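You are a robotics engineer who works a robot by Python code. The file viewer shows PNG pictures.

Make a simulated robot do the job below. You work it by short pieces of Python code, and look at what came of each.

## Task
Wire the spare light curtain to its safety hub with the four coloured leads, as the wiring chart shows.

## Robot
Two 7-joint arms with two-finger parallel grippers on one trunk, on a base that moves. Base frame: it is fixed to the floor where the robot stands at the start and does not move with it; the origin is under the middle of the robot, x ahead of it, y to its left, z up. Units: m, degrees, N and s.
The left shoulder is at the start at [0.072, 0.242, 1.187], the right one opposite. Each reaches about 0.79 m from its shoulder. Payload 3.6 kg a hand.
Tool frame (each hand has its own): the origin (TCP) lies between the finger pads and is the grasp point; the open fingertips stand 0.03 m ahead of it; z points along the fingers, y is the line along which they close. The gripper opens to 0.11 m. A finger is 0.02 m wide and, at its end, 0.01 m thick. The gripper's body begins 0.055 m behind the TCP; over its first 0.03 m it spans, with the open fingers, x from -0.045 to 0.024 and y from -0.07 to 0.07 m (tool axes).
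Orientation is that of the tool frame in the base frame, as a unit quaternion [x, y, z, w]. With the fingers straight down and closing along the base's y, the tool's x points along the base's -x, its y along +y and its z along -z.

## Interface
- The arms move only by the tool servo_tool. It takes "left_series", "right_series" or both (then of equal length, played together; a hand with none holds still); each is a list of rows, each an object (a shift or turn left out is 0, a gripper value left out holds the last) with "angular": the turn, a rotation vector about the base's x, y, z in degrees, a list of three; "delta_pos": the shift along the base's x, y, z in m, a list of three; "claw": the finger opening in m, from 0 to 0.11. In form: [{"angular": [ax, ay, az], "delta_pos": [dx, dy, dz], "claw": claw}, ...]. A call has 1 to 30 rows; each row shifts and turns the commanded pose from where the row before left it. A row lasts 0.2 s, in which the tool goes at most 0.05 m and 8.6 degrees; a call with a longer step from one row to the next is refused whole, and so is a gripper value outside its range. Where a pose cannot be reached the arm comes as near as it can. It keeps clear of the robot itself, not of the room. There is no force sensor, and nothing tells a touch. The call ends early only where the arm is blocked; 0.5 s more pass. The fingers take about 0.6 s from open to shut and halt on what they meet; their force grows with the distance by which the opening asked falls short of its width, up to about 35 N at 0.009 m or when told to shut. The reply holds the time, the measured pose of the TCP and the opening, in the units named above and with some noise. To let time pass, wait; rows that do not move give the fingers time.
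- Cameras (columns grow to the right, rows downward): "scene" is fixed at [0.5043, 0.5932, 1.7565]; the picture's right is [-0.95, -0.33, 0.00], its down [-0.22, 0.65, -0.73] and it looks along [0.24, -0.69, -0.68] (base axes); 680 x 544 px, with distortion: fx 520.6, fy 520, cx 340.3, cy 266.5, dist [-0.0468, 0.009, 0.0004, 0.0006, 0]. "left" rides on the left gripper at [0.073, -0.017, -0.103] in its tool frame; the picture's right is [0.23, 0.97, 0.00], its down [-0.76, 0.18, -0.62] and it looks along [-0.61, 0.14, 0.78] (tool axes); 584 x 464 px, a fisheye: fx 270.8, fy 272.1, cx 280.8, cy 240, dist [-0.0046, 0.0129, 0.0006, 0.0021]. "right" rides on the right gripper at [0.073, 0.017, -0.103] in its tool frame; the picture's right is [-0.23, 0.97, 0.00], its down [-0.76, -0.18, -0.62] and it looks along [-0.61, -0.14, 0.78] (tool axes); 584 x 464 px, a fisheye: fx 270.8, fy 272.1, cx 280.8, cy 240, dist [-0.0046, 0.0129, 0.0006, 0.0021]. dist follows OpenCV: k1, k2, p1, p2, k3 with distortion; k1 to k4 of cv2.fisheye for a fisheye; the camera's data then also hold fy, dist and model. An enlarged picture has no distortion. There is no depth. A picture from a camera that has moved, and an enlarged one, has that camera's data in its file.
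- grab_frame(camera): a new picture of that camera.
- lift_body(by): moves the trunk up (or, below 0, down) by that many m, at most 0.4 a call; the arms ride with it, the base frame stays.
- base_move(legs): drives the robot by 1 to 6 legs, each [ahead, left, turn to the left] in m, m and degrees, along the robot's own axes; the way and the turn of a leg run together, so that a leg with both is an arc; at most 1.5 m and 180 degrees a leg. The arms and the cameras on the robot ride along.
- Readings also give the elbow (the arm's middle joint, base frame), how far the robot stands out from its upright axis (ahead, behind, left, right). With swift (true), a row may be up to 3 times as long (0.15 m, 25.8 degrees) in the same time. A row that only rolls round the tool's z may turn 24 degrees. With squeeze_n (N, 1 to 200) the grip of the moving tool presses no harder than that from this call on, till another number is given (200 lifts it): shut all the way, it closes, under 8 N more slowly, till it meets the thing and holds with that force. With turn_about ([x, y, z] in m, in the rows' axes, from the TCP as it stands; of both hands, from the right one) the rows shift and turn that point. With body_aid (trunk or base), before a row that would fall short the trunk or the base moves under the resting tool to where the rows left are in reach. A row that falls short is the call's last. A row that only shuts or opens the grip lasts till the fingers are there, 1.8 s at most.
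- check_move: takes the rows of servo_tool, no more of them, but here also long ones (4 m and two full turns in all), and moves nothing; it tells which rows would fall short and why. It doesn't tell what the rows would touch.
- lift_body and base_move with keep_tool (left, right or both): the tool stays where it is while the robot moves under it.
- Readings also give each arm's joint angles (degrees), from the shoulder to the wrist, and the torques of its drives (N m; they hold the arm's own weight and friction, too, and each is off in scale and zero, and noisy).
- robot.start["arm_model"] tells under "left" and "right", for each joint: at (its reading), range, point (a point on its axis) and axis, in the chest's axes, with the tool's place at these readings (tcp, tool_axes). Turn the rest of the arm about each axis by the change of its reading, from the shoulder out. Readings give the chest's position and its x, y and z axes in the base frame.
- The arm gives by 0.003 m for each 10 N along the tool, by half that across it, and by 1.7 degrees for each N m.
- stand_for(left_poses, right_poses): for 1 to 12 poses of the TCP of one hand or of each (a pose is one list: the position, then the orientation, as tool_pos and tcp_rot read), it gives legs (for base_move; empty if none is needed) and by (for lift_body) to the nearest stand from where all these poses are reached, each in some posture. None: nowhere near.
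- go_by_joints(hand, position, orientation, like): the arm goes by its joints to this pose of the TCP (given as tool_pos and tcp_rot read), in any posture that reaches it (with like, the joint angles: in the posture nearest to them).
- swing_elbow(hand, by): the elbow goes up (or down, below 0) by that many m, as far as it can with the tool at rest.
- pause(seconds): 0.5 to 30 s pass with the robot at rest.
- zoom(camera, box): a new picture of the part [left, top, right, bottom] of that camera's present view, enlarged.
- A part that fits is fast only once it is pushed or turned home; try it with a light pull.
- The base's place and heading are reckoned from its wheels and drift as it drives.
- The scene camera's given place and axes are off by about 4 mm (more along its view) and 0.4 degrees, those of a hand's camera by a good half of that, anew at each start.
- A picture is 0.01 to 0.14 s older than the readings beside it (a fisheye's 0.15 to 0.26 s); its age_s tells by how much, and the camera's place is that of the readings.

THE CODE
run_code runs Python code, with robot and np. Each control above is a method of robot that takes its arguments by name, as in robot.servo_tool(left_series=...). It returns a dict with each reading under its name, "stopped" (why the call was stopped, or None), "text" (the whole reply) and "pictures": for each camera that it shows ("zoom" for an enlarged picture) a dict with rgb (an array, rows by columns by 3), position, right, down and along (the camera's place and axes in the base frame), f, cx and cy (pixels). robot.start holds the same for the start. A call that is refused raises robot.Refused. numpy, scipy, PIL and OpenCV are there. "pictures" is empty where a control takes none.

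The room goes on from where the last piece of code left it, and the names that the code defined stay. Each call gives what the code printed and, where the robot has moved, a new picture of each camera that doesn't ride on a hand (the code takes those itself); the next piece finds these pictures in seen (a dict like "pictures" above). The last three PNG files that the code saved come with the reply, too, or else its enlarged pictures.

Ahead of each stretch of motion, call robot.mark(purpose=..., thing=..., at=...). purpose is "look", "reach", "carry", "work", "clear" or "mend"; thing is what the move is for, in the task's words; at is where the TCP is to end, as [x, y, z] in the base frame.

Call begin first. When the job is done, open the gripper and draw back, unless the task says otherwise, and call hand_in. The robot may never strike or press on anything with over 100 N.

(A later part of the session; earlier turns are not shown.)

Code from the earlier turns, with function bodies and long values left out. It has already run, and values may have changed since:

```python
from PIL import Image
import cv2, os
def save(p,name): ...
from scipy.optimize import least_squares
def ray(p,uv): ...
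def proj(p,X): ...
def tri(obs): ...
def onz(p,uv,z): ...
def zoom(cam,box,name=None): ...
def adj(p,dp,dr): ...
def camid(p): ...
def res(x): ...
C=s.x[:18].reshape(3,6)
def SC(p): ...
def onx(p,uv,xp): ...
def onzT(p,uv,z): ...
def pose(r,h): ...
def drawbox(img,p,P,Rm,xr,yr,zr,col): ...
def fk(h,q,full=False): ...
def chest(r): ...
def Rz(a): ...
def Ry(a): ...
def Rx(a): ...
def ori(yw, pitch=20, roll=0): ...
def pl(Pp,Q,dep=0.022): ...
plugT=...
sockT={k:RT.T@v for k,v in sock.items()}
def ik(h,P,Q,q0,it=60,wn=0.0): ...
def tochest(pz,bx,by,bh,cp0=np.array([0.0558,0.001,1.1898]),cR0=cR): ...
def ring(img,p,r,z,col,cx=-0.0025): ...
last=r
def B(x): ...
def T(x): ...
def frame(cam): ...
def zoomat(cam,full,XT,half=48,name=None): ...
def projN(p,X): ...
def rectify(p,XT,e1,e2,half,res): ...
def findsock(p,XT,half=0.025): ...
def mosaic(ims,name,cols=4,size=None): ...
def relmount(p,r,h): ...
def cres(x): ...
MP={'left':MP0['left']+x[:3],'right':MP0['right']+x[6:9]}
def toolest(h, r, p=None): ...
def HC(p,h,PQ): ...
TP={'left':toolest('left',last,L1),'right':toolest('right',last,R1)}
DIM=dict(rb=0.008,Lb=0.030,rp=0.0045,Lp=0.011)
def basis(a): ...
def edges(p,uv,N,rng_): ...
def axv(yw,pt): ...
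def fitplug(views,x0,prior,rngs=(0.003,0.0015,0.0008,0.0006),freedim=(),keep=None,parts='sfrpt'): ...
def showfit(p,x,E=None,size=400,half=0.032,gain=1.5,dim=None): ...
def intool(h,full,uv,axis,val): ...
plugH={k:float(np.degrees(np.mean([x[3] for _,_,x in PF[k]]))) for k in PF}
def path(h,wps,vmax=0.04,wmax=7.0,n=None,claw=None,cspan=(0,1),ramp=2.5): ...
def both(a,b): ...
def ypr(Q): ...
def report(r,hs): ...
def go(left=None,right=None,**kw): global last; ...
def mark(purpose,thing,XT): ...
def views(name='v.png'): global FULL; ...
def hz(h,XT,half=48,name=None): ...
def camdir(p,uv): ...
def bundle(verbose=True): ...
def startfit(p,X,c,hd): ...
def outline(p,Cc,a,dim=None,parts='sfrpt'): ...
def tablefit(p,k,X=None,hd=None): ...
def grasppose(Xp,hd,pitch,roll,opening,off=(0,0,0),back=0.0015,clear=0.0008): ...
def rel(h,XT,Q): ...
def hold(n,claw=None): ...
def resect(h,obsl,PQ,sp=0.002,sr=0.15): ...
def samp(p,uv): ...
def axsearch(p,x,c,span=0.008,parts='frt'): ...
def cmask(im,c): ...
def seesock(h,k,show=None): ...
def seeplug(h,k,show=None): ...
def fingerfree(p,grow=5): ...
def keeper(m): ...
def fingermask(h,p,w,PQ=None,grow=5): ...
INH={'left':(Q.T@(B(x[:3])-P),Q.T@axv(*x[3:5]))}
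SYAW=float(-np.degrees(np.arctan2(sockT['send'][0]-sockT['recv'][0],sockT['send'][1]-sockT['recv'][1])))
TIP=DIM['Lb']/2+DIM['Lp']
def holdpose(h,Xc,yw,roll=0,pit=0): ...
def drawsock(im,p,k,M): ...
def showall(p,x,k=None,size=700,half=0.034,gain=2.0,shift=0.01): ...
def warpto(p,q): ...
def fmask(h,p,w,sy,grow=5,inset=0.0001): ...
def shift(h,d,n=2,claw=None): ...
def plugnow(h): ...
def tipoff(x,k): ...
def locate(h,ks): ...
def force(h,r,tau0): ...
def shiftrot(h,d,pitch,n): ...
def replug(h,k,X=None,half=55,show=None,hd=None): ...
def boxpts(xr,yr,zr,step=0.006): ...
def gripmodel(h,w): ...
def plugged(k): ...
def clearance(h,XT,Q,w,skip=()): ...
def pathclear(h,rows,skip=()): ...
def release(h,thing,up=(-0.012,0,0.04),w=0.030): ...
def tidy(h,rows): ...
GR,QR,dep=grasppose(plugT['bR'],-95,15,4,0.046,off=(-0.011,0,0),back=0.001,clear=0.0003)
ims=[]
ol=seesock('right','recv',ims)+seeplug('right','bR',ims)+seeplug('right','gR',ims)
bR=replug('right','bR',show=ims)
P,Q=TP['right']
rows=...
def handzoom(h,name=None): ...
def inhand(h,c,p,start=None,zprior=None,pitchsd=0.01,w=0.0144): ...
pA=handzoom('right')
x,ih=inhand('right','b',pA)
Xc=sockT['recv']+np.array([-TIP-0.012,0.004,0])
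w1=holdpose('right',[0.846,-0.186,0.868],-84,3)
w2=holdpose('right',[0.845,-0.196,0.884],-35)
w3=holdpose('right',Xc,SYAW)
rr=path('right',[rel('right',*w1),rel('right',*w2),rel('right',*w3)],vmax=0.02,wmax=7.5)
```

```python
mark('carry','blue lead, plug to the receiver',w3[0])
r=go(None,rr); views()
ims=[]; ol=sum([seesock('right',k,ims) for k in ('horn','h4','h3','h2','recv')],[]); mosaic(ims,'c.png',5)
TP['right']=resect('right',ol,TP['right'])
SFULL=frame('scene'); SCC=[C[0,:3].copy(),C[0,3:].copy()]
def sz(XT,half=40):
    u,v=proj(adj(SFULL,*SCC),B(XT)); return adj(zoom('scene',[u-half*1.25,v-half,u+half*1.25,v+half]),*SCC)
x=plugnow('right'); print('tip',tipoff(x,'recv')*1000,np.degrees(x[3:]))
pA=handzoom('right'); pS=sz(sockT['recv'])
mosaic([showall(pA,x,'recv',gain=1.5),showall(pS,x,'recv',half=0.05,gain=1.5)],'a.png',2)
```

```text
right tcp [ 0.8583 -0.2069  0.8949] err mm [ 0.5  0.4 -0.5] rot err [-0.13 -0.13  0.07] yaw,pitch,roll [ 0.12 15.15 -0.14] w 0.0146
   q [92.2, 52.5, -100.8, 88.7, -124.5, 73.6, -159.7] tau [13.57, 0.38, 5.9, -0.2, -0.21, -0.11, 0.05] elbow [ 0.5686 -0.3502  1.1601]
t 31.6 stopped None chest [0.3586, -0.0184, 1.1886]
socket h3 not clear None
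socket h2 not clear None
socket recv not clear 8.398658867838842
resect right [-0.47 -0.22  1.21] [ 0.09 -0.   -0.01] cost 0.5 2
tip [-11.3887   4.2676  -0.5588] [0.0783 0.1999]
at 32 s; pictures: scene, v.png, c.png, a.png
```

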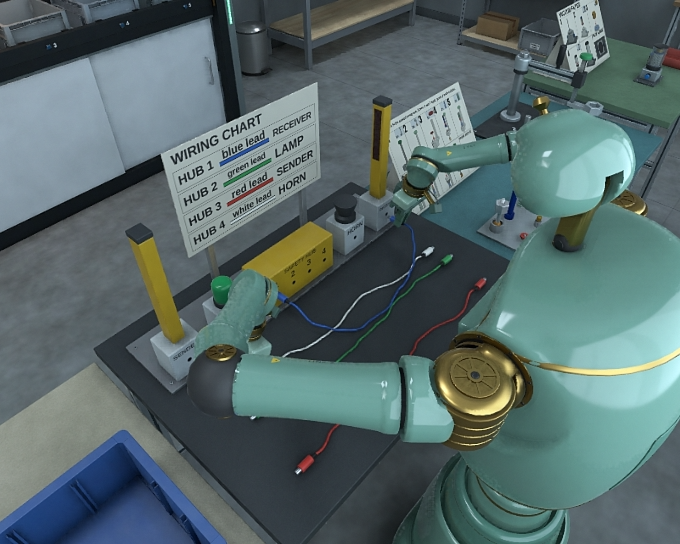

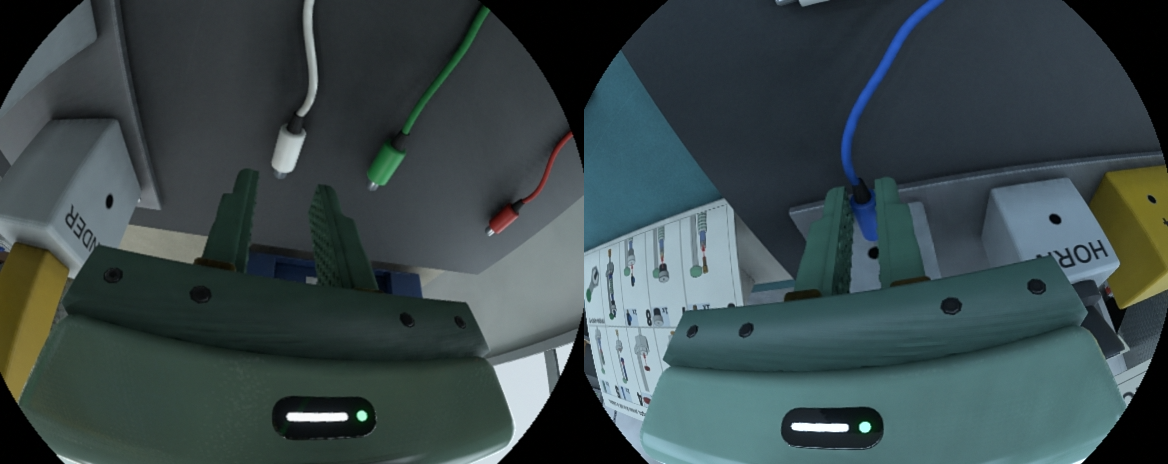

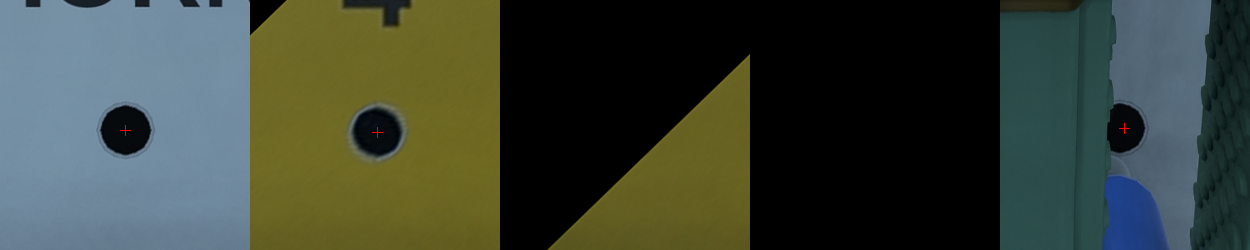

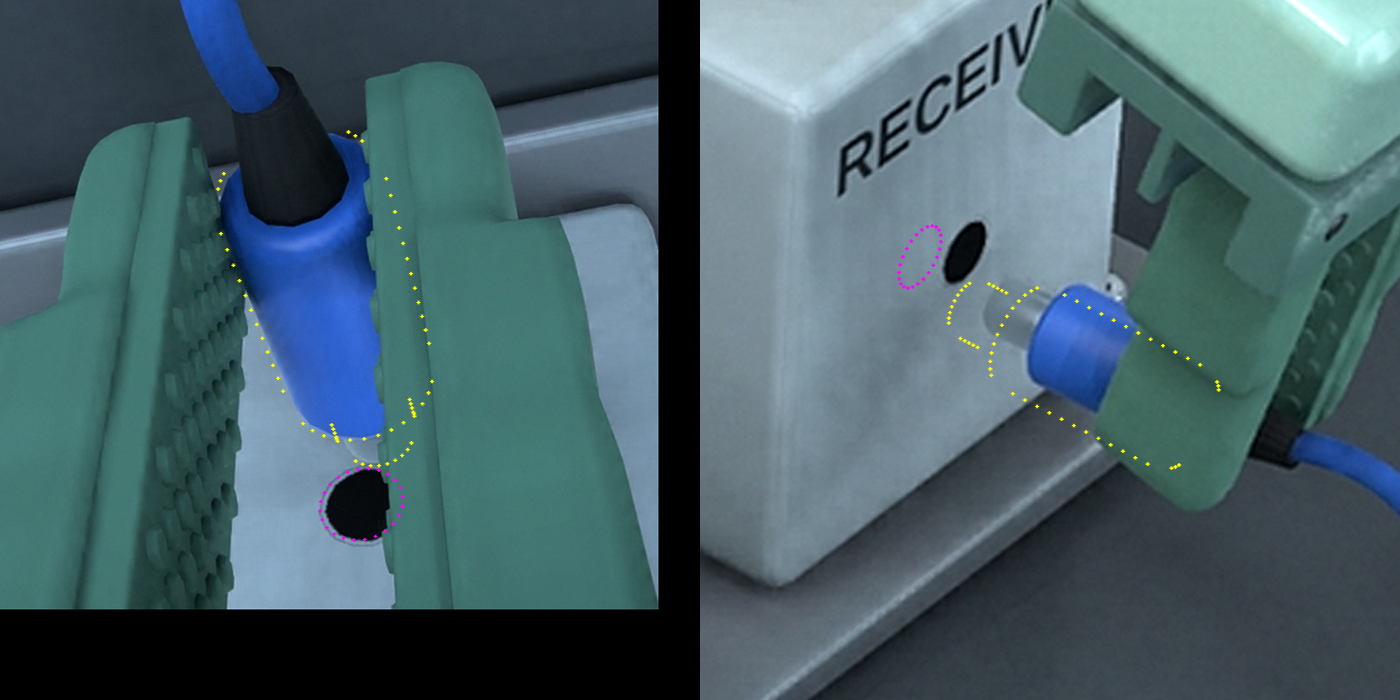

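```python
def findsock2(p,XT,half=0.016,R_=4.92):
    res=0.1; im,g=rectify(p,XT,(0,-1,0),(0,0,-1),half,res/1000)
    gr=cv2.GaussianBlur(im.astype(np.float32).max(2),(0,0),1.5); n=len(g)
    lo=np.percentile(gr,2); bg=np.percentile(gr,75)
    m=(gr<lo+0.45*(bg-lo)).astype(np.uint8)
    cs,_=cv2.findContours(m,cv2.RETR_LIST,cv2.CHAIN_APPROX_NONE); pts_=np.vstack([c[:,0] for c in cs]).astype(float)
    gx=cv2.Sobel(cv2.GaussianBlur(gr,(0,0),3),cv2.CV_32F,1,0);gy=cv2.Sobel(cv2.GaussianBlur(gr,(0,0),3),cv2.CV_32F,0,1)
    ii=pts_.astype(int); gv=np.c_[gx[ii[:,1],ii[:,0]],gy[ii[:,1],ii[:,0]]]; gv/=np.linalg.norm(gv,axis=1)[:,None]+1e-9
    Rp=R_/res; cand=pts_-gv*Rp; acc=np.zeros((n,n),np.float32); ci=np.round(cand).astype(int); ok=((ci>=0)&(ci<n)).all(1)
    np.add.at(acc,(ci[ok,1],ci[ok,0]),1); acc=cv2.GaussianBlur(acc,(0,0),5); c=np.array(np.unravel_index(acc.argmax(),acc.shape))[::-1].astype(float)
    for tol in (7,4,3,2.5):
        dv=pts_-c; dn=np.linalg.norm(dv,axis=1); inl=(np.abs(dn-Rp+0.5)<tol)&((dv*gv).sum(1)/dn>0.93)
        if inl.sum()<20: return None,0,im
        c=least_squares(lambda c:np.linalg.norm(pts_[inl]-c,axis=1)-(Rp-0.5),c).x
    cov=len(np.unique((np.degrees(np.arctan2(*(pts_[inl]-c).T))//10)))/36
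    im=im.copy()
    for q in pts_[inl][::4]: cv2.circle(im,tuple(q.astype(int)),1,(255,0,0),-1)
    cv2.drawMarker(im,tuple(int(round(a)) for a in c),(255,255,0),cv2.MARKER_CROSS,10)
    cc=(c-(n-1)/2)*res/1000
    return projN(p,B(np.array(XT)+np.array([0,-cc[0],-cc[1]]))),cov,im
def seepart(h,k,show=None,wt=3):
    p=hz(h,sockT[k]); uv,cov,im=findsock2(p,sockT[k])
    if show is not None: show.append(im)
    if uv is None or cov<0.3: print('partial socket',k,'not found',cov); return []
    return [(sockT[k],camdir(p,uv))]*wt
def scenereg(ks,show=None):
    global SCC
    ob=[]
    for k in ks:
        p=sz(sockT[k]); uv,dia,im=findsock(p,sockT[k])
        if show is not None: show.append(im)
        if uv is not None and 9.2<dia<10.5: ob.append((k,camdir(p,uv)))
        else: print('scene',k,'skipped',dia)
    c0=np.r_[SCC[0],SCC[1]]
    def f(x):
        q=adj(SFULL,x[:3],x[3:]); A=np.array([q['right'],q['down'],q['along']]); r=[]
        for k,d in ob:
            c=A@(B(sockT[k])-q['position']); r+=list((c-d*np.linalg.norm(c))/0.00015)
        return np.r_[r,(x[:3]-c0[:3])/0.005,(x[3:]-c0[3:])/np.radians(0.3)]
    s=least_squares(f,c0,x_scale=1e-3); SCC=[s.x[:3],s.x[3:]]; print('scene reg',np.round((s.x-c0)[:3]*1000,2),np.round(np.degrees((s.x-c0)[3:]),3),'cost',round(s.cost,2),len(ob))
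ims=[]; scenereg(('recv','horn','h4','h3','h2'),ims)
ol=sum([seesock('right',k) for k in ('horn','h4')],[])+seepart('right','recv',ims); mosaic(ims,'c.png',6)
TP['right']=resect('right',ol,TP['right'])
def jointfit(h,k,pS,w=0.0146,occ=1,name='a.png',halfS=0.04):
    x=plugnow(h); pA=handzoom(h); sy=-1 if h=='left' else 1
    mA=fmask(h,pA,w,sy,3); mS=fmask(h,pS,w,occ,5); print('before',np.round(tipoff(x,k)*1000,2))
    x,E,s=fitplug([pA,pS],x,[0.002,0.002,0.002,0.01,0.02],rngs=(0.0015,0.001,0.0006,0.0004,0.0003),keep=[keeper(mA),keeper(mS)])
    P,Q=TP[h]; ih=(Q.T@(B(x[:3])-P),Q.T@axv(*x[3:5]))
    print('tip',np.round(tipoff(x,k)*1000,2),np.round(np.degrees(x[3:]),2),'cost',round(s.cost,1),[int(e[2].sum()) for e in E],'in hand',ih)
    mosaic([showall(pA,x,k,gain=1.5),showall(pS,x,k,half=halfS,gain=1.5)],name,2); return x,ih
x,ih=jointfit('right','recv',sz(sockT['recv']))
```

```text
scene reg [ 3.09 -1.34 -0.85] [ 0.108 -0.209  0.011] cost 1.0 5
resect right [-0.9  -0.59  0.32] [ 0.02  0.   -0.08] cost 0.6 5
before [-12.28   3.62  -0.24]
tip [-9.53  3.84 -2.3 ] [0.76 0.29] cost 10.6 [27, 37] in hand (array([-0.0113,  0.0004,  0.0298]), array([-0.9663,  0.0133,  0.2572]))
at 32 s; pictures: c.png, a.png
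```

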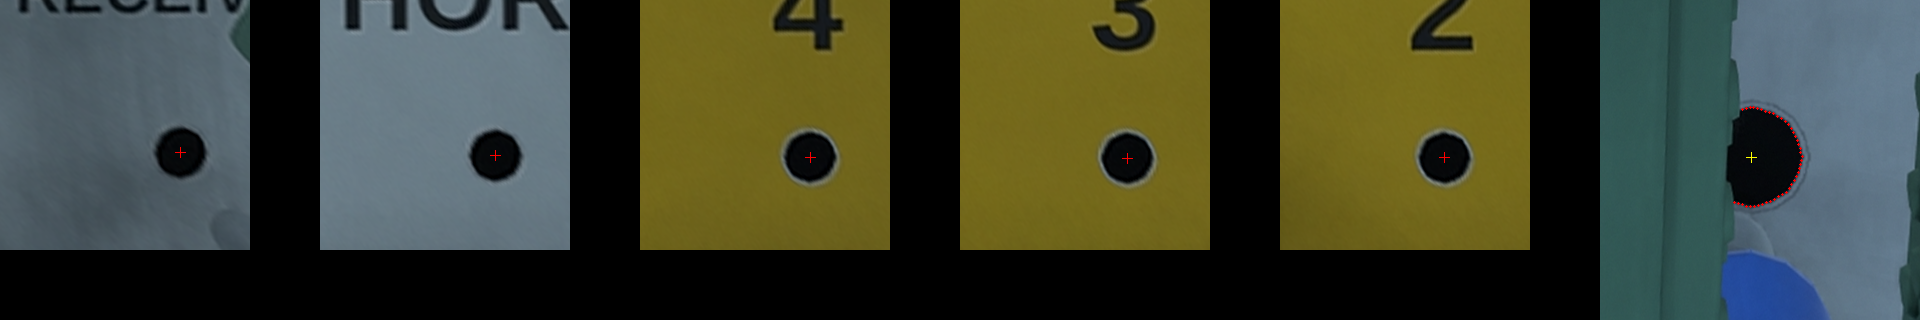

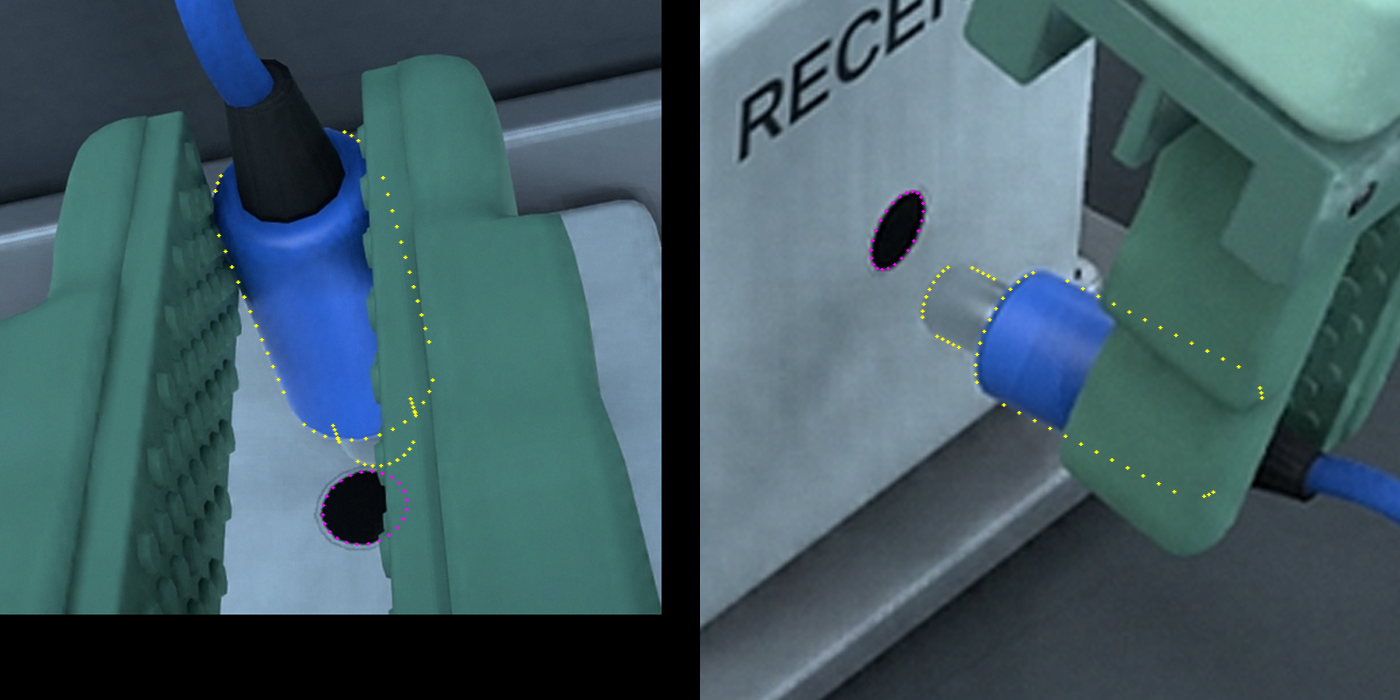

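```python
INH['right']=ih
d=np.array([-0.0025,0,0])-tipoff(x,'recv')
rows=shift('right',d,3)
def addturn(h,rows,yawd=0,pitchd=0):
    c_=TP[h][1]@(INH[h][0]+INH[h][1]*TIP); tot=sum(np.linalg.norm(r_['delta_pos']) for r_ in rows)
    for row in rows:
        an=B([0,-pitchd,yawd])*np.linalg.norm(row['delta_pos'])/tot
        row['angular']=[float(a) for a in an]; row['delta_pos']=[float(a) for a in np.array(row['delta_pos'])-np.cross(np.radians(an),c_)]
    return rows
rows=addturn('right',rows,-0.5,0)
mark('carry','blue lead, plug to the receiver',T(TP['right'][0])+d)
r=go(None,rows); views(None); tau0=last['right_joint torques']
ims=[]; TP['right']=resect('right',sum([seesock('right',k,ims) for k in ('horn','h4')],[])+seepart('right','recv',ims,1),TP['right']); mosaic(ims,'c.png',3)
scenereg(('horn','h4','h3','h2'))
x,ih=jointfit('right','recv',sz(sockT['recv']))
```

```text
right tcp [ 0.8625 -0.2087  0.8983] err mm [-2.3  2.1  0.7] rot err [-0.16 -0.15 -0.02] yaw,pitch,roll [-0.47 15.17 -0.17] w 0.0146
   q [92.5, 51.9, -100.6, 87.1, -123.8, 74.0, -160.6] tau [13.66, 1.0, 5.95, -0.14, -0.19, -0.23, 0.02] elbow [ 0.5702 -0.3498  1.163 ]
t 32.5 stopped None chest [0.3586, -0.0184, 1.1886]
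resect right [ 0.48 -0.73 -0.13] [ 0.   -0.   -0.03] cost 0.1 3
scene reg [ 0.24  0.64 -0.01] [-0.023  0.012 -0.008] cost 0.22 4
before [-3.64  1.24 -0.26]
tip [-4.38  1.8   1.77] [0.79 1.95] cost 17.4 [29, 37] in hand (array([-0.0109,  0.0007,  0.0283]), array([-0.9733,  0.0224,  0.2286]))
at 33 s; pictures: scene, c.png, a.png
```

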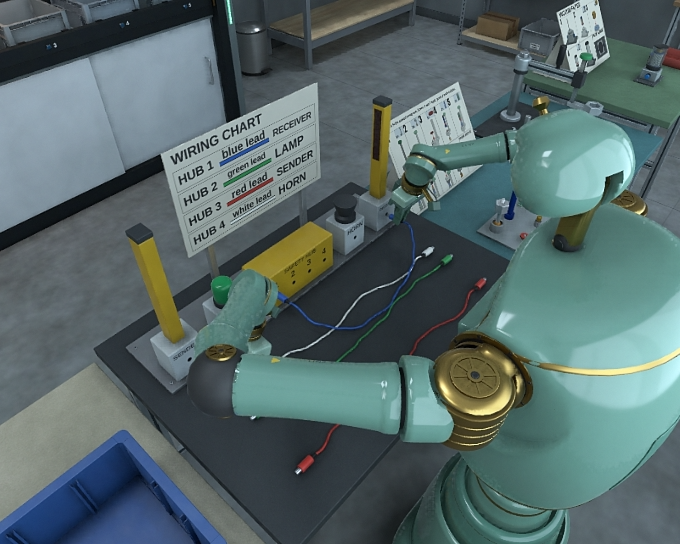

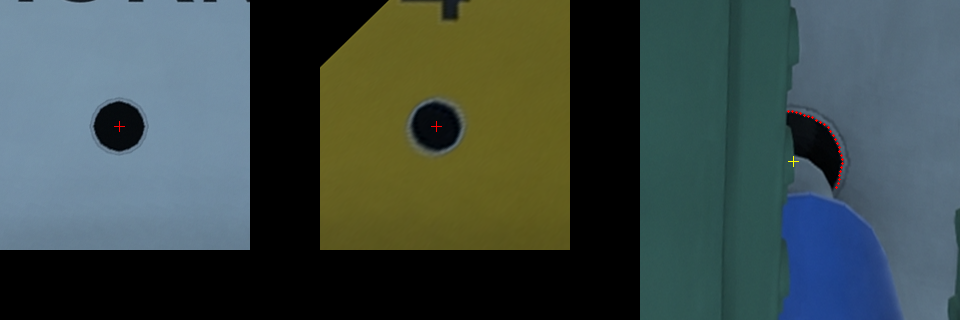

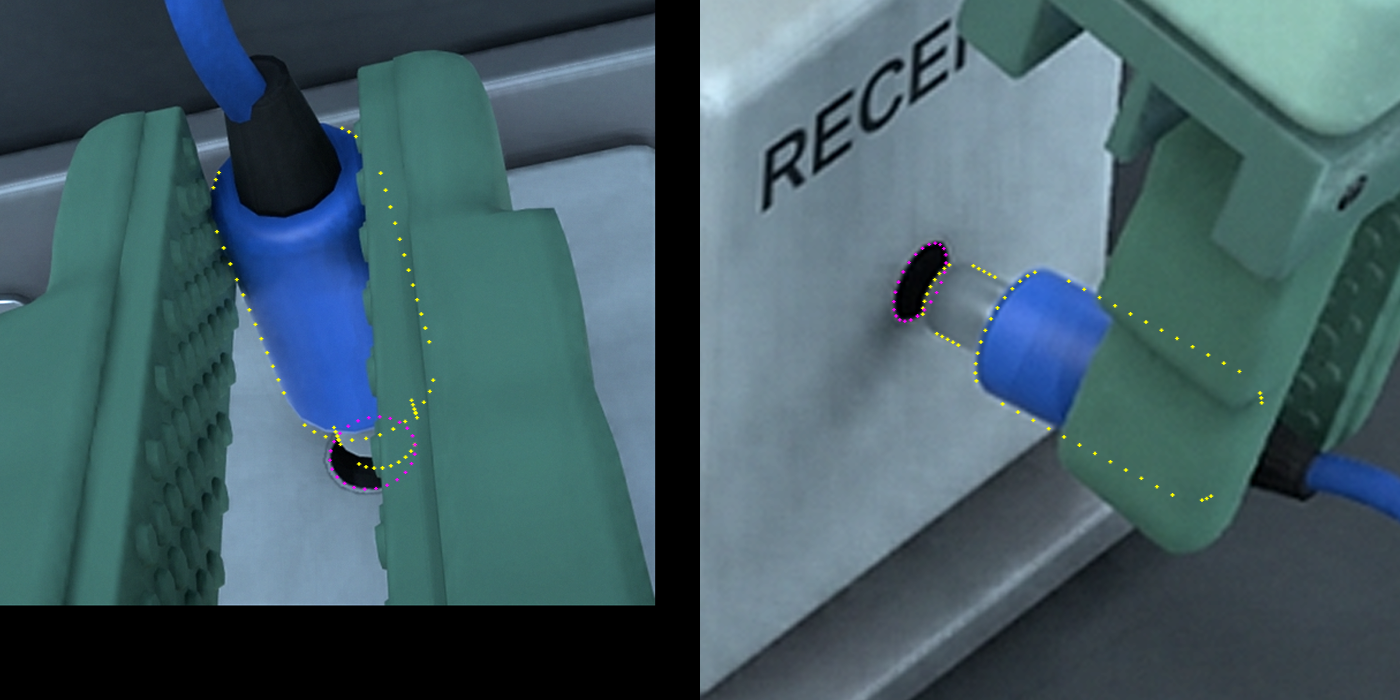

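```python
def jointfit(h,k,pS,w=0.0146,occ=1,name='a.png',halfS=0.04,rngs=(0.0015,0.001,0.0006,0.0004,0.0003),sda=(0.01,0.02)):
    x=plugnow(h); pA=handzoom(h); sy=-1 if h=='left' else 1
    mA=fmask(h,pA,w,sy,3); mS=fmask(h,pS,w,occ,5); print('before',np.round(tipoff(x,k)*1000,2))
    x,E,s=fitplug([pA,pS],x,[0.002,0.002,0.002,*sda],rngs=rngs,keep=[keeper(mA),keeper(mS)])
    P,Q=TP[h]; ih=(Q.T@(B(x[:3])-P),Q.T@axv(*x[3:5]))
    print('tip',np.round(tipoff(x,k)*1000,2),np.round(np.degrees(x[3:]),2),'cost',round(s.cost,1),[int(e[2].sum()) for e in E],'in hand',ih)
    mosaic([showall(pA,x,k,gain=1.5),showall(pS,x,k,half=halfS,gain=1.5)],name,2); return x,ih
x,ih=jointfit('right','recv',sz(sockT['recv']),rngs=(0.0004,0.0004,0.0003),sda=(0.003,0.003))
```

```text
before [-3.64  1.24 -0.26]
tip [-4.3   1.45  0.57] [0.28 0.28] cost 27.6 [28, 36] in hand (array([-0.0109,  0.0006,  0.0288]), array([-0.9664,  0.0137,  0.2569]))
at 33 s; pictures: a.png
```

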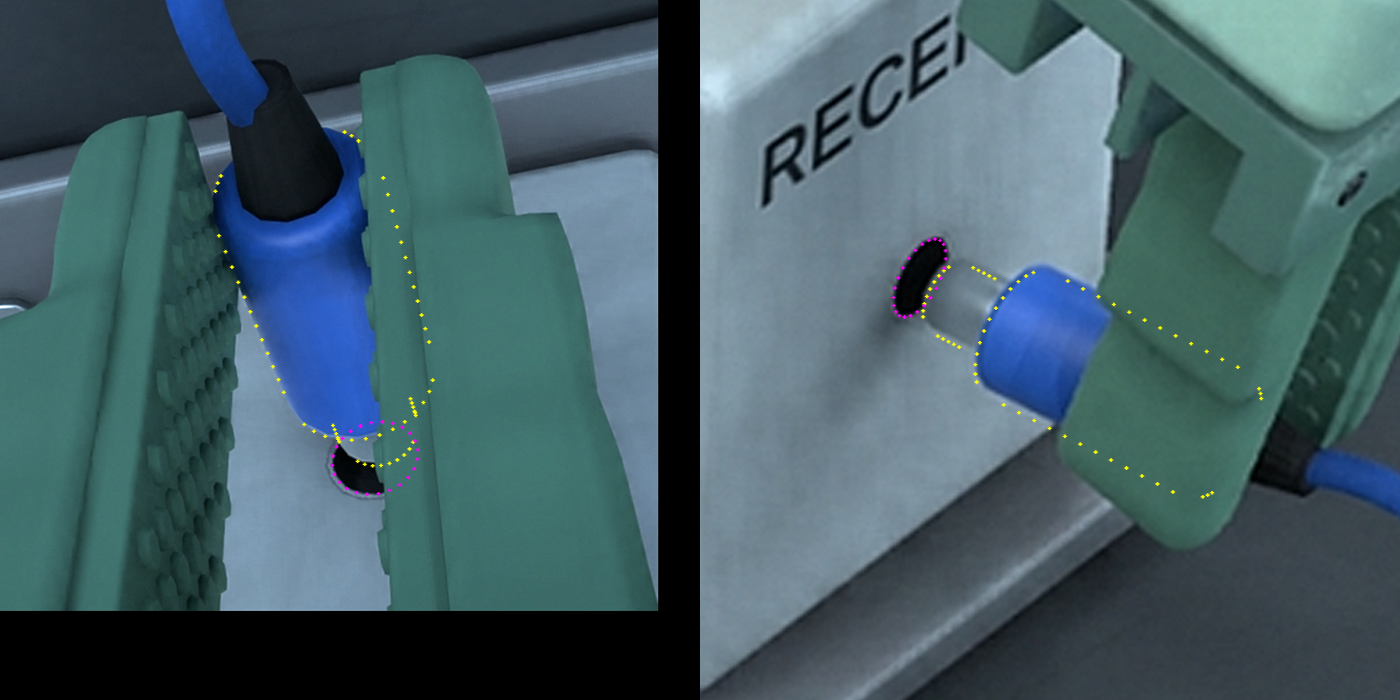

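```python
def crossfit(h,k,pS,w=0.0146,occ=1,name='a.png',halfS=0.04,parts='sfpt'):
    """keeps the plug's place in the hand camera's picture; the second view gives its depth"""
    x=plugnow(h); P,Q=TP[h]; oc=P+Q@MP[h]; a=axv(*x[3:5]); F=B(x[:3])+a*DIM['Lb']/2
    mS=fmask(h,pS,w,occ,7)
    xs,E,s=fitplug([pS],x,[0.002,0.002,0.002,0.002,0.002],rngs=(0.0015,0.001,0.0006,0.0004),keep=[keeper(mS)],parts=parts)
    Fs=B(xs[:3])+axv(*xs[3:5])*DIM['Lb']/2
    d1=(F-oc)/np.linalg.norm(F-oc); d2=(Fs-pS['position'])/np.linalg.norm(Fs-pS['position'])
    t=np.linalg.lstsq(np.c_[d1,-d2],Fs-F,rcond=None)[0]; gap=(Fs+d2*t[1])-(F+d1*t[0])
    x2=x.copy(); x2[:3]+=T(d1*t[0]+gap*0.25)
    print('before',np.round(tipoff(x,k)*1000,2),'along ray',round(t[0]*1000,2),'gap',np.round(T(gap)*1000,2),'tip',np.round(tipoff(x2,k)*1000,2),'cost',round(s.cost,1),int(E[0][2].sum()))
    mosaic([showall(handzoom(h),x2,k,gain=1.5),showall(pS,xs,k,half=halfS,gain=1.5)],name,2); return x2
x=crossfit('right','recv',sz(sockT['recv']))
```

```text
before [-3.64  1.24 -0.26] along ray -1.1 gap [ 0.52 -0.3   0.71] tip [-4.37  1.29  0.6 ] cost 1.8 36
at 33 s; pictures: a.png
```

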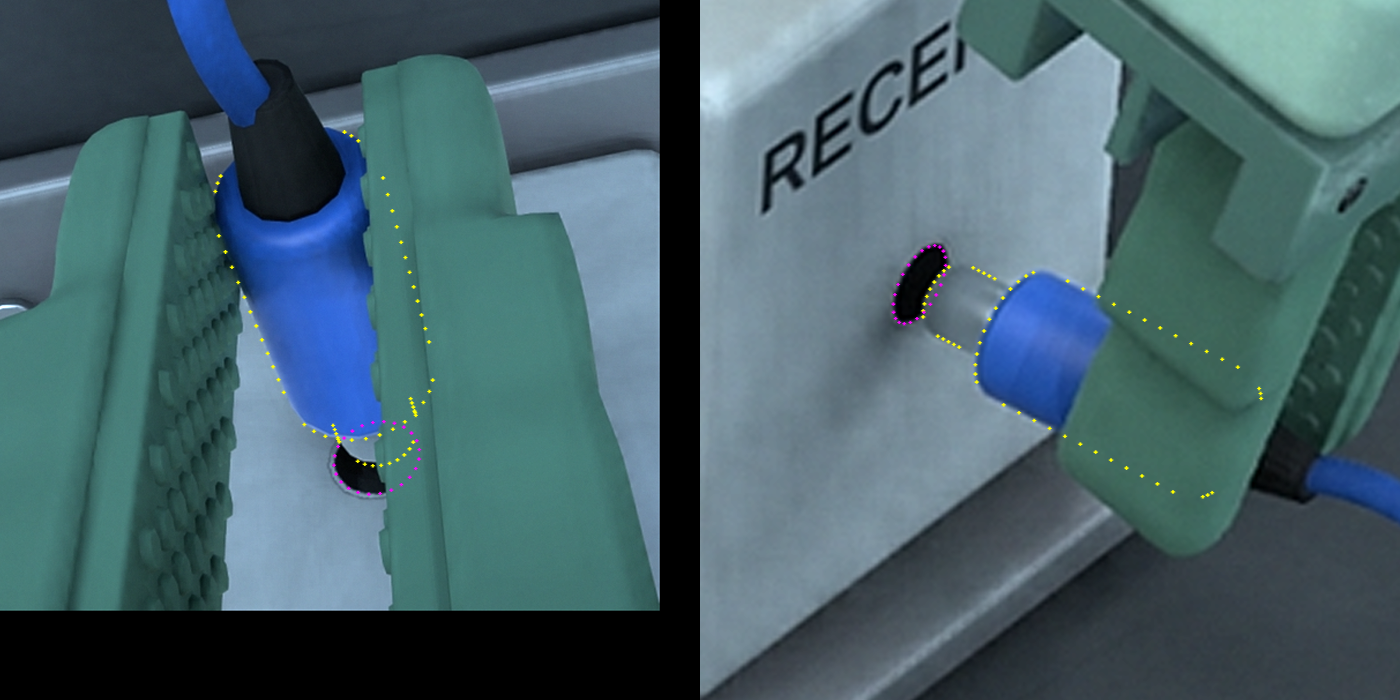

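```python
last=robot.pause(seconds=0.5); report(last,['right']); views(None); tau0=last['right_joint torques']
ims=[]; TP['right']=resect('right',sum([seesock('right',k,ims) for k in ('horn','h4')],[])+seepart('right','recv',ims,1),TP['right']); mosaic(ims,'c.png',3)
scenereg(('horn','h4','h3','h2'))
x=crossfit('right','recv',sz(sockT['recv']))
```

```text
right tcp [ 0.8625 -0.2087  0.8984] err mm [-2.3  2.1  0.8] rot err [-0.14 -0.26 -0.02] yaw,pitch,roll [-0.47 15.28 -0.15] w 0.0146
   q [92.5, 52.0, -100.6, 87.1, -123.8, 74.0, -160.5] tau [13.16, 0.81, 5.94, -0.24, -0.16, -0.19, 0.02] elbow [ 0.5702 -0.3498  1.163 ]
t 33.0 stopped None chest [0.3586, -0.0184, 1.1886]
partial socket recv not found 0.2777777777777778
resect right [ 1.07 -1.13  0.43] [ 0.   -0.   -0.01] cost 0.3 2
scene reg [ 0.26 -0.   -0.33] [-0.011  0.005 -0.006] cost 0.21 4
before [-3.05  0.87  0.44] along ray -1.8 gap [ 0.2  -0.12  0.27] tip [-4.4   1.04  1.62] cost 5.3 35
at 33 s; pictures: scene, c.png, a.png
```

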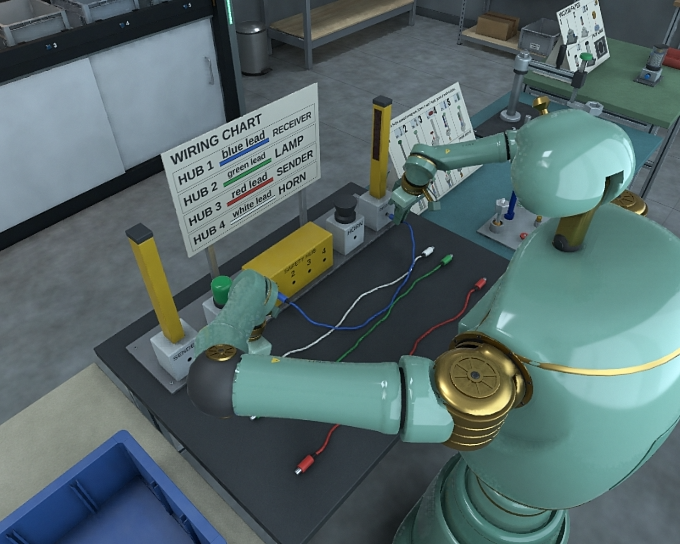

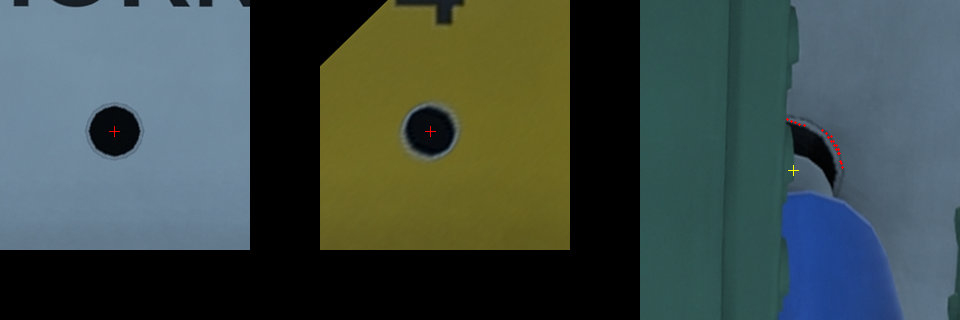

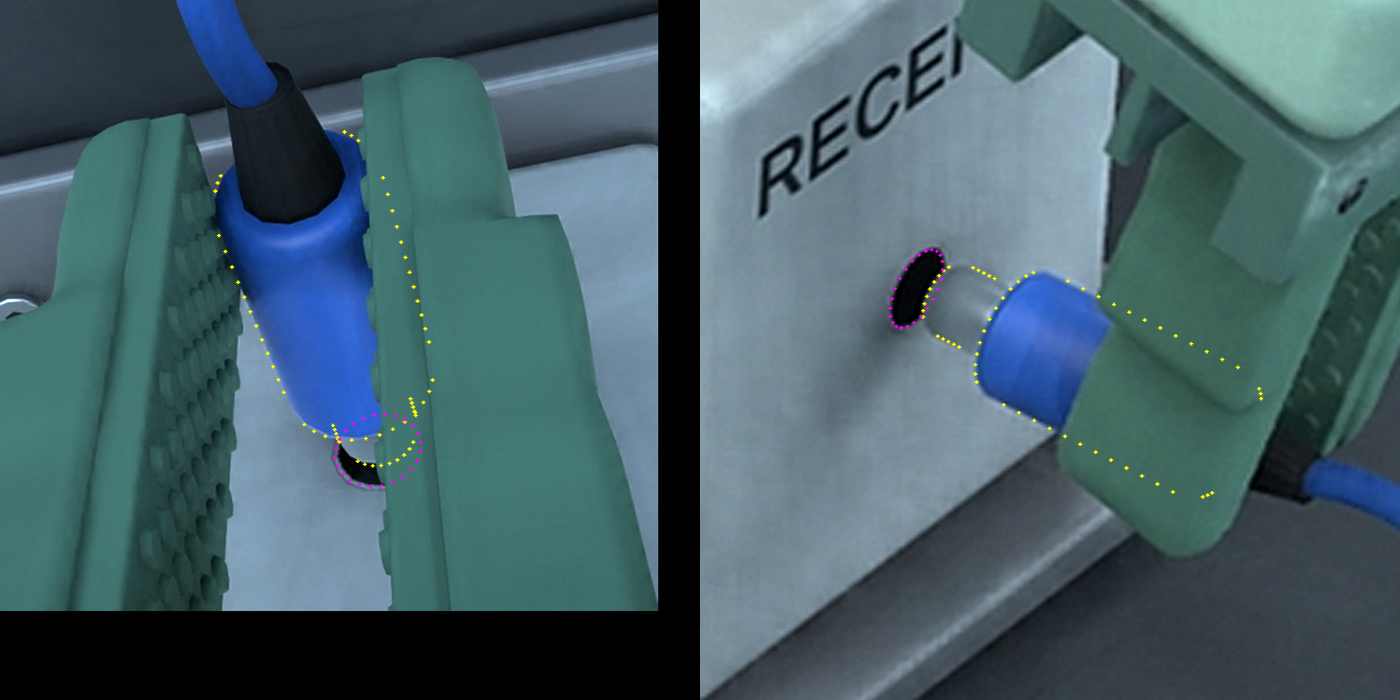

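```python
P,Q=TP['right']; INH['right']=(Q.T@(B(x[:3])-P),INH['right'][1]); print(INH['right'])
def plugin(h,k,off,thing,tau0,tot=0.0186):
    """off: tip relative to the socket. Lines up, enters, presses home"""
    mark('work',thing,T(TP[h][0])+np.array([0.011,0,0])-off)
    pre=max(-off[0]-0.0018,0.0003)
    rows=shift(h,[pre,-off[1],-off[2]],2 if pre>0.002 else 1)+shift(h,[0.0008,0,0],1)+shift(h,[0.0055-off[0]-pre-0.0008,0,0],3)
    go(**{h:rows}); F=force(h,last,tau0); print('entry force',F)
    if F[0]>8: print('not in'); return False
    go(**{h:shiftrot(h,[tot-0.0055,0,0],0.6,5)+hold(1)}); print('seat force',force(h,last,tau0)); return True
ok=plugin('right','recv',tipoff(x,'recv')*[1,1,0.9],'blue lead, plug into the receiver',tau0)
views(None); TP['right']=resect('right',sum([seesock('right',k) for k in ('horn','h4')],[]),TP['right']); scenereg(('horn','h4','h3','h2'))
x=crossfit('right','recv',sz(sockT['recv']),parts='sf')
```

```text
(array([-0.0103,  0.0005,  0.0283]), array([-0.9663,  0.0133,  0.2572]))
right tcp [ 0.8722 -0.2101  0.8969] err mm [-2.5  1.7  0.7] rot err [-0.16  0.33  0.12] yaw,pitch,roll [-0.34 14.69 -0.17] w 0.0146
   q [92.2, 50.3, -100.3, 83.6, -122.3, 73.8, -162.9] tau [15.32, 1.34, 6.58, -1.59, -1.08, -0.96, 0.1] elbow [ 0.5788 -0.3424  1.159 ]
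t 34.5 stopped None chest [0.3582, -0.0178, 1.1886]
entry force [ 5.1 -2.   0.3]
right tcp [ 0.8788 -0.2102  0.8967] err mm [-8.7  1.7  0.7] rot err [-0.07  1.18  0.01] yaw,pitch,roll [-0.44 14.44 -0.09] w 0.0146
   q [92.0, 48.6, -100.1, 80.5, -121.0, 74.0, -164.6] tau [18.45, 0.26, 8.53, -4.07, -2.63, -3.48, 0.03] elbow [ 0.583  -0.3357  1.1579]
t 35.8 stopped None chest [0.3573, -0.0168, 1.1896]
seat force [20.6 -2.2 -3.6]
resect right [-0.03 -0.09  0.4 ] [ 0.03 -0.   -0.01] cost 0.1 2
scene reg [ 0.22  0.08 -0.24] [-0.009  0.004 -0.007] cost 0.16 4
before [10.94  0.66 -0.17] along ray -0.8 gap [ 0.26 -0.14  0.35] tip [10.39  0.72  0.42] cost 0.5 16
at 36 s; pictures: scene, a.png
```

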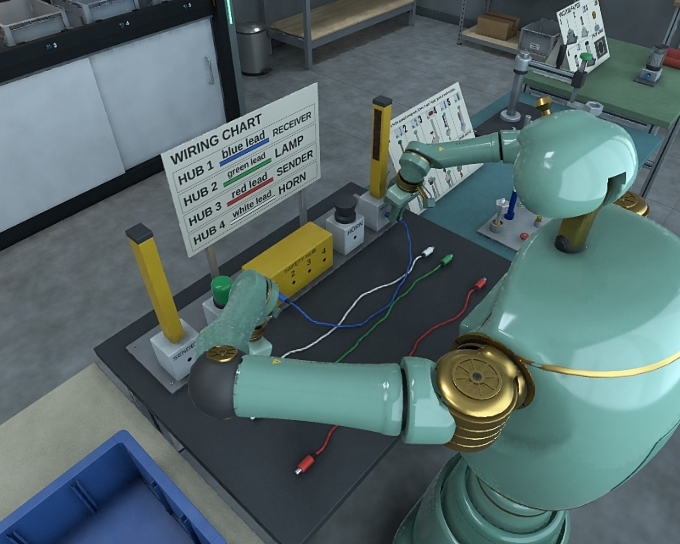

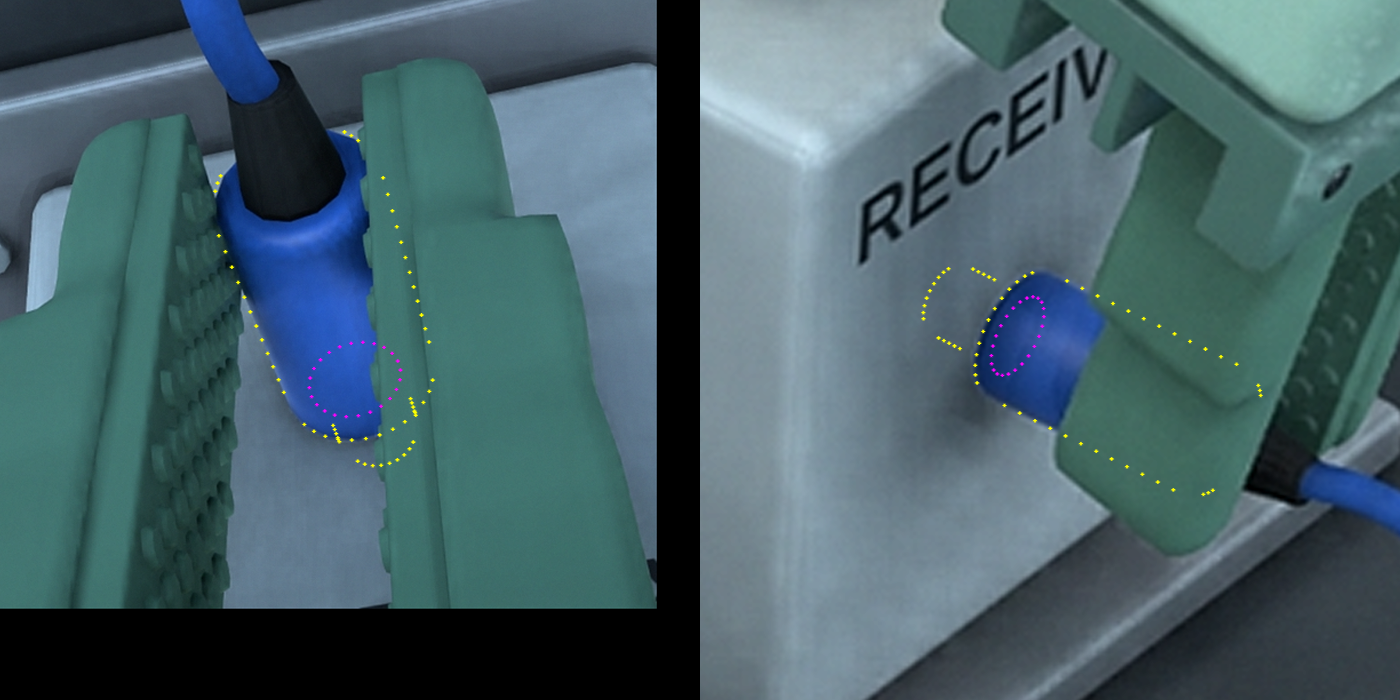

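```python
def tug(h,thing,tau0,back=0.011):
    mark('work',thing,T(TP[h][0]))
    go(**{h:shiftrot(h,[-back,0,0],-0.6,4)+hold(1)}); print('pull force',force(h,last,tau0))
tug('right','blue lead, light pull at the receiver',tau0)
views(None); TP['right']=resect('right',sum([seesock('right',k) for k in ('horn','h4')],[]),TP['right']); scenereg(('horn','h4','h3','h2'))
x=crossfit('right','recv',sz(sockT['recv']),parts='sf')
zoom('scene',[260,190,500,380],'b.png')
```

```text
right tcp [ 0.8785 -0.2102  0.8964] err mm [1.7 1.6 0.2] rot err [0.13 0.04 0.15] yaw,pitch,roll [-0.3  14.98  0.12] w 0.0146
   q [92.1, 49.6, -100.1, 82.2, -121.8, 73.6, -163.4] tau [13.89, 2.06, 6.12, -0.69, -0.42, -0.12, 0.03] elbow [ 0.5808 -0.3385  1.1565]
t 36.9 stopped None chest [0.3586, -0.0177, 1.1888]
pull force [-0.4 -1.6  1.7]
resect right [ 0.85 -0.6   0.84] [ 0.04 -0.   -0.03] cost 0.3 2
scene reg [ 0.28 -0.   -0.32] [-0.009  0.003 -0.01 ] cost 0.23 4
before [11.04  0.83 -0.23] along ray -1.16 gap [ 0.3  -0.16  0.41] tip [10.22  0.92  0.59] cost 0.5 16
at 37 s; pictures: scene, a.png, b.png
```

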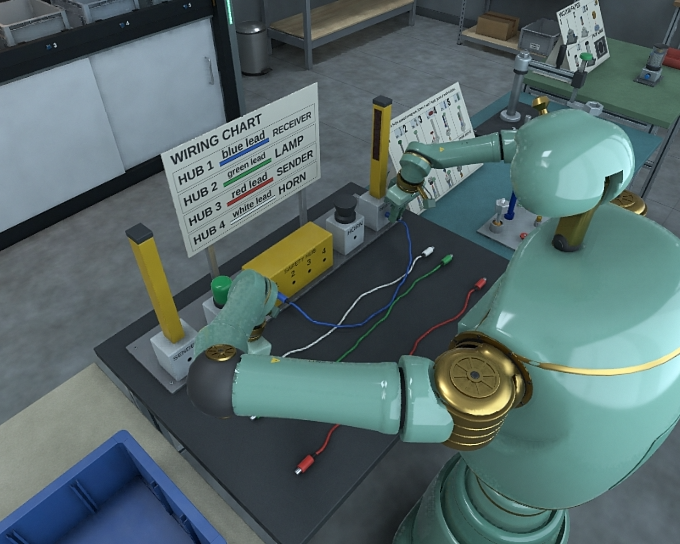

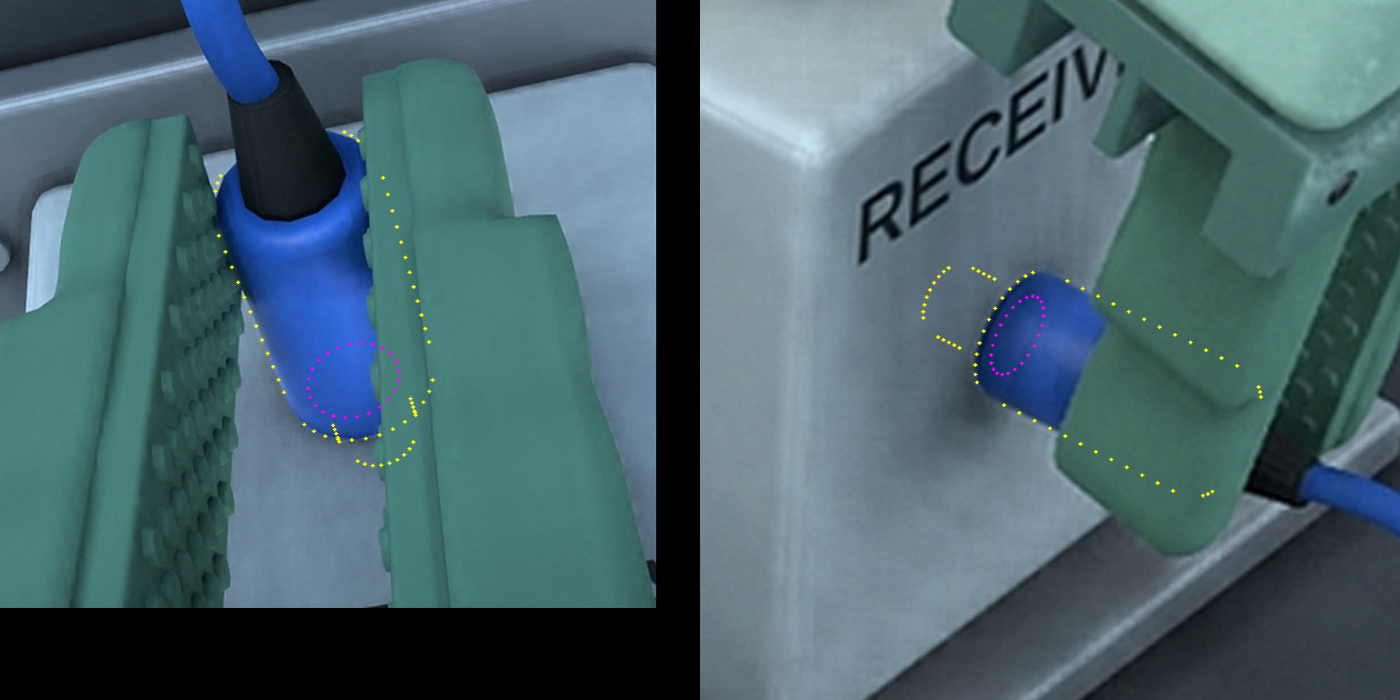

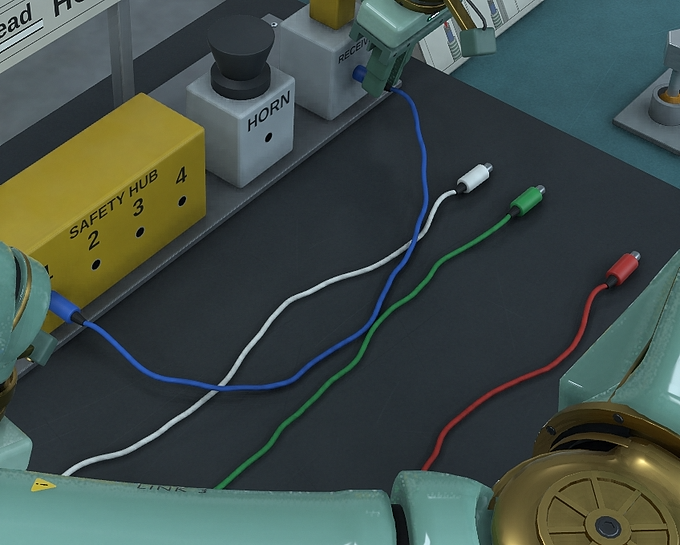

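```python
go(None,shift('right',[-0.002,0,0],1)+hold(1)); print('pull force',force('right',last,tau0))
views(None); TP['right']=resect('right',sum([seesock('right',k) for k in ('horn','h4')],[]),TP['right']); scenereg(('horn','h4','h3','h2'))
x=crossfit('right','recv',sz(sockT['recv']),parts='sf')
```

```text
right tcp [ 0.8784 -0.2109  0.8964] err mm [3.6 0.9 0.2] rot err [ 0.06 -0.34  0.35] yaw,pitch,roll [-0.1  15.36  0.05] w 0.0146
   q [92.0, 50.0, -100.1, 82.9, -122.3, 73.1, -162.9] tau [12.35, 2.51, 5.02, -0.41, 0.17, 0.93, 0.05] elbow [ 0.5776 -0.338   1.1551]
t 37.4 stopped None chest [0.3599, -0.0183, 1.1902]
pull force [-6.4 -2.3  2.4]
resect right [0.26 0.56 0.71] [ 0.03 -0.   -0.03] cost 0.2 2
scene reg [ 0.22  0.17 -0.2 ] [-0.012  0.006 -0.006] cost 0.17 4
before [11.1   0.89 -0.22] along ray -1.35 gap [ 0.32 -0.18  0.44] tip [10.12  0.98  0.71] cost 0.7 16
at 37 s; pictures: scene, a.png
```

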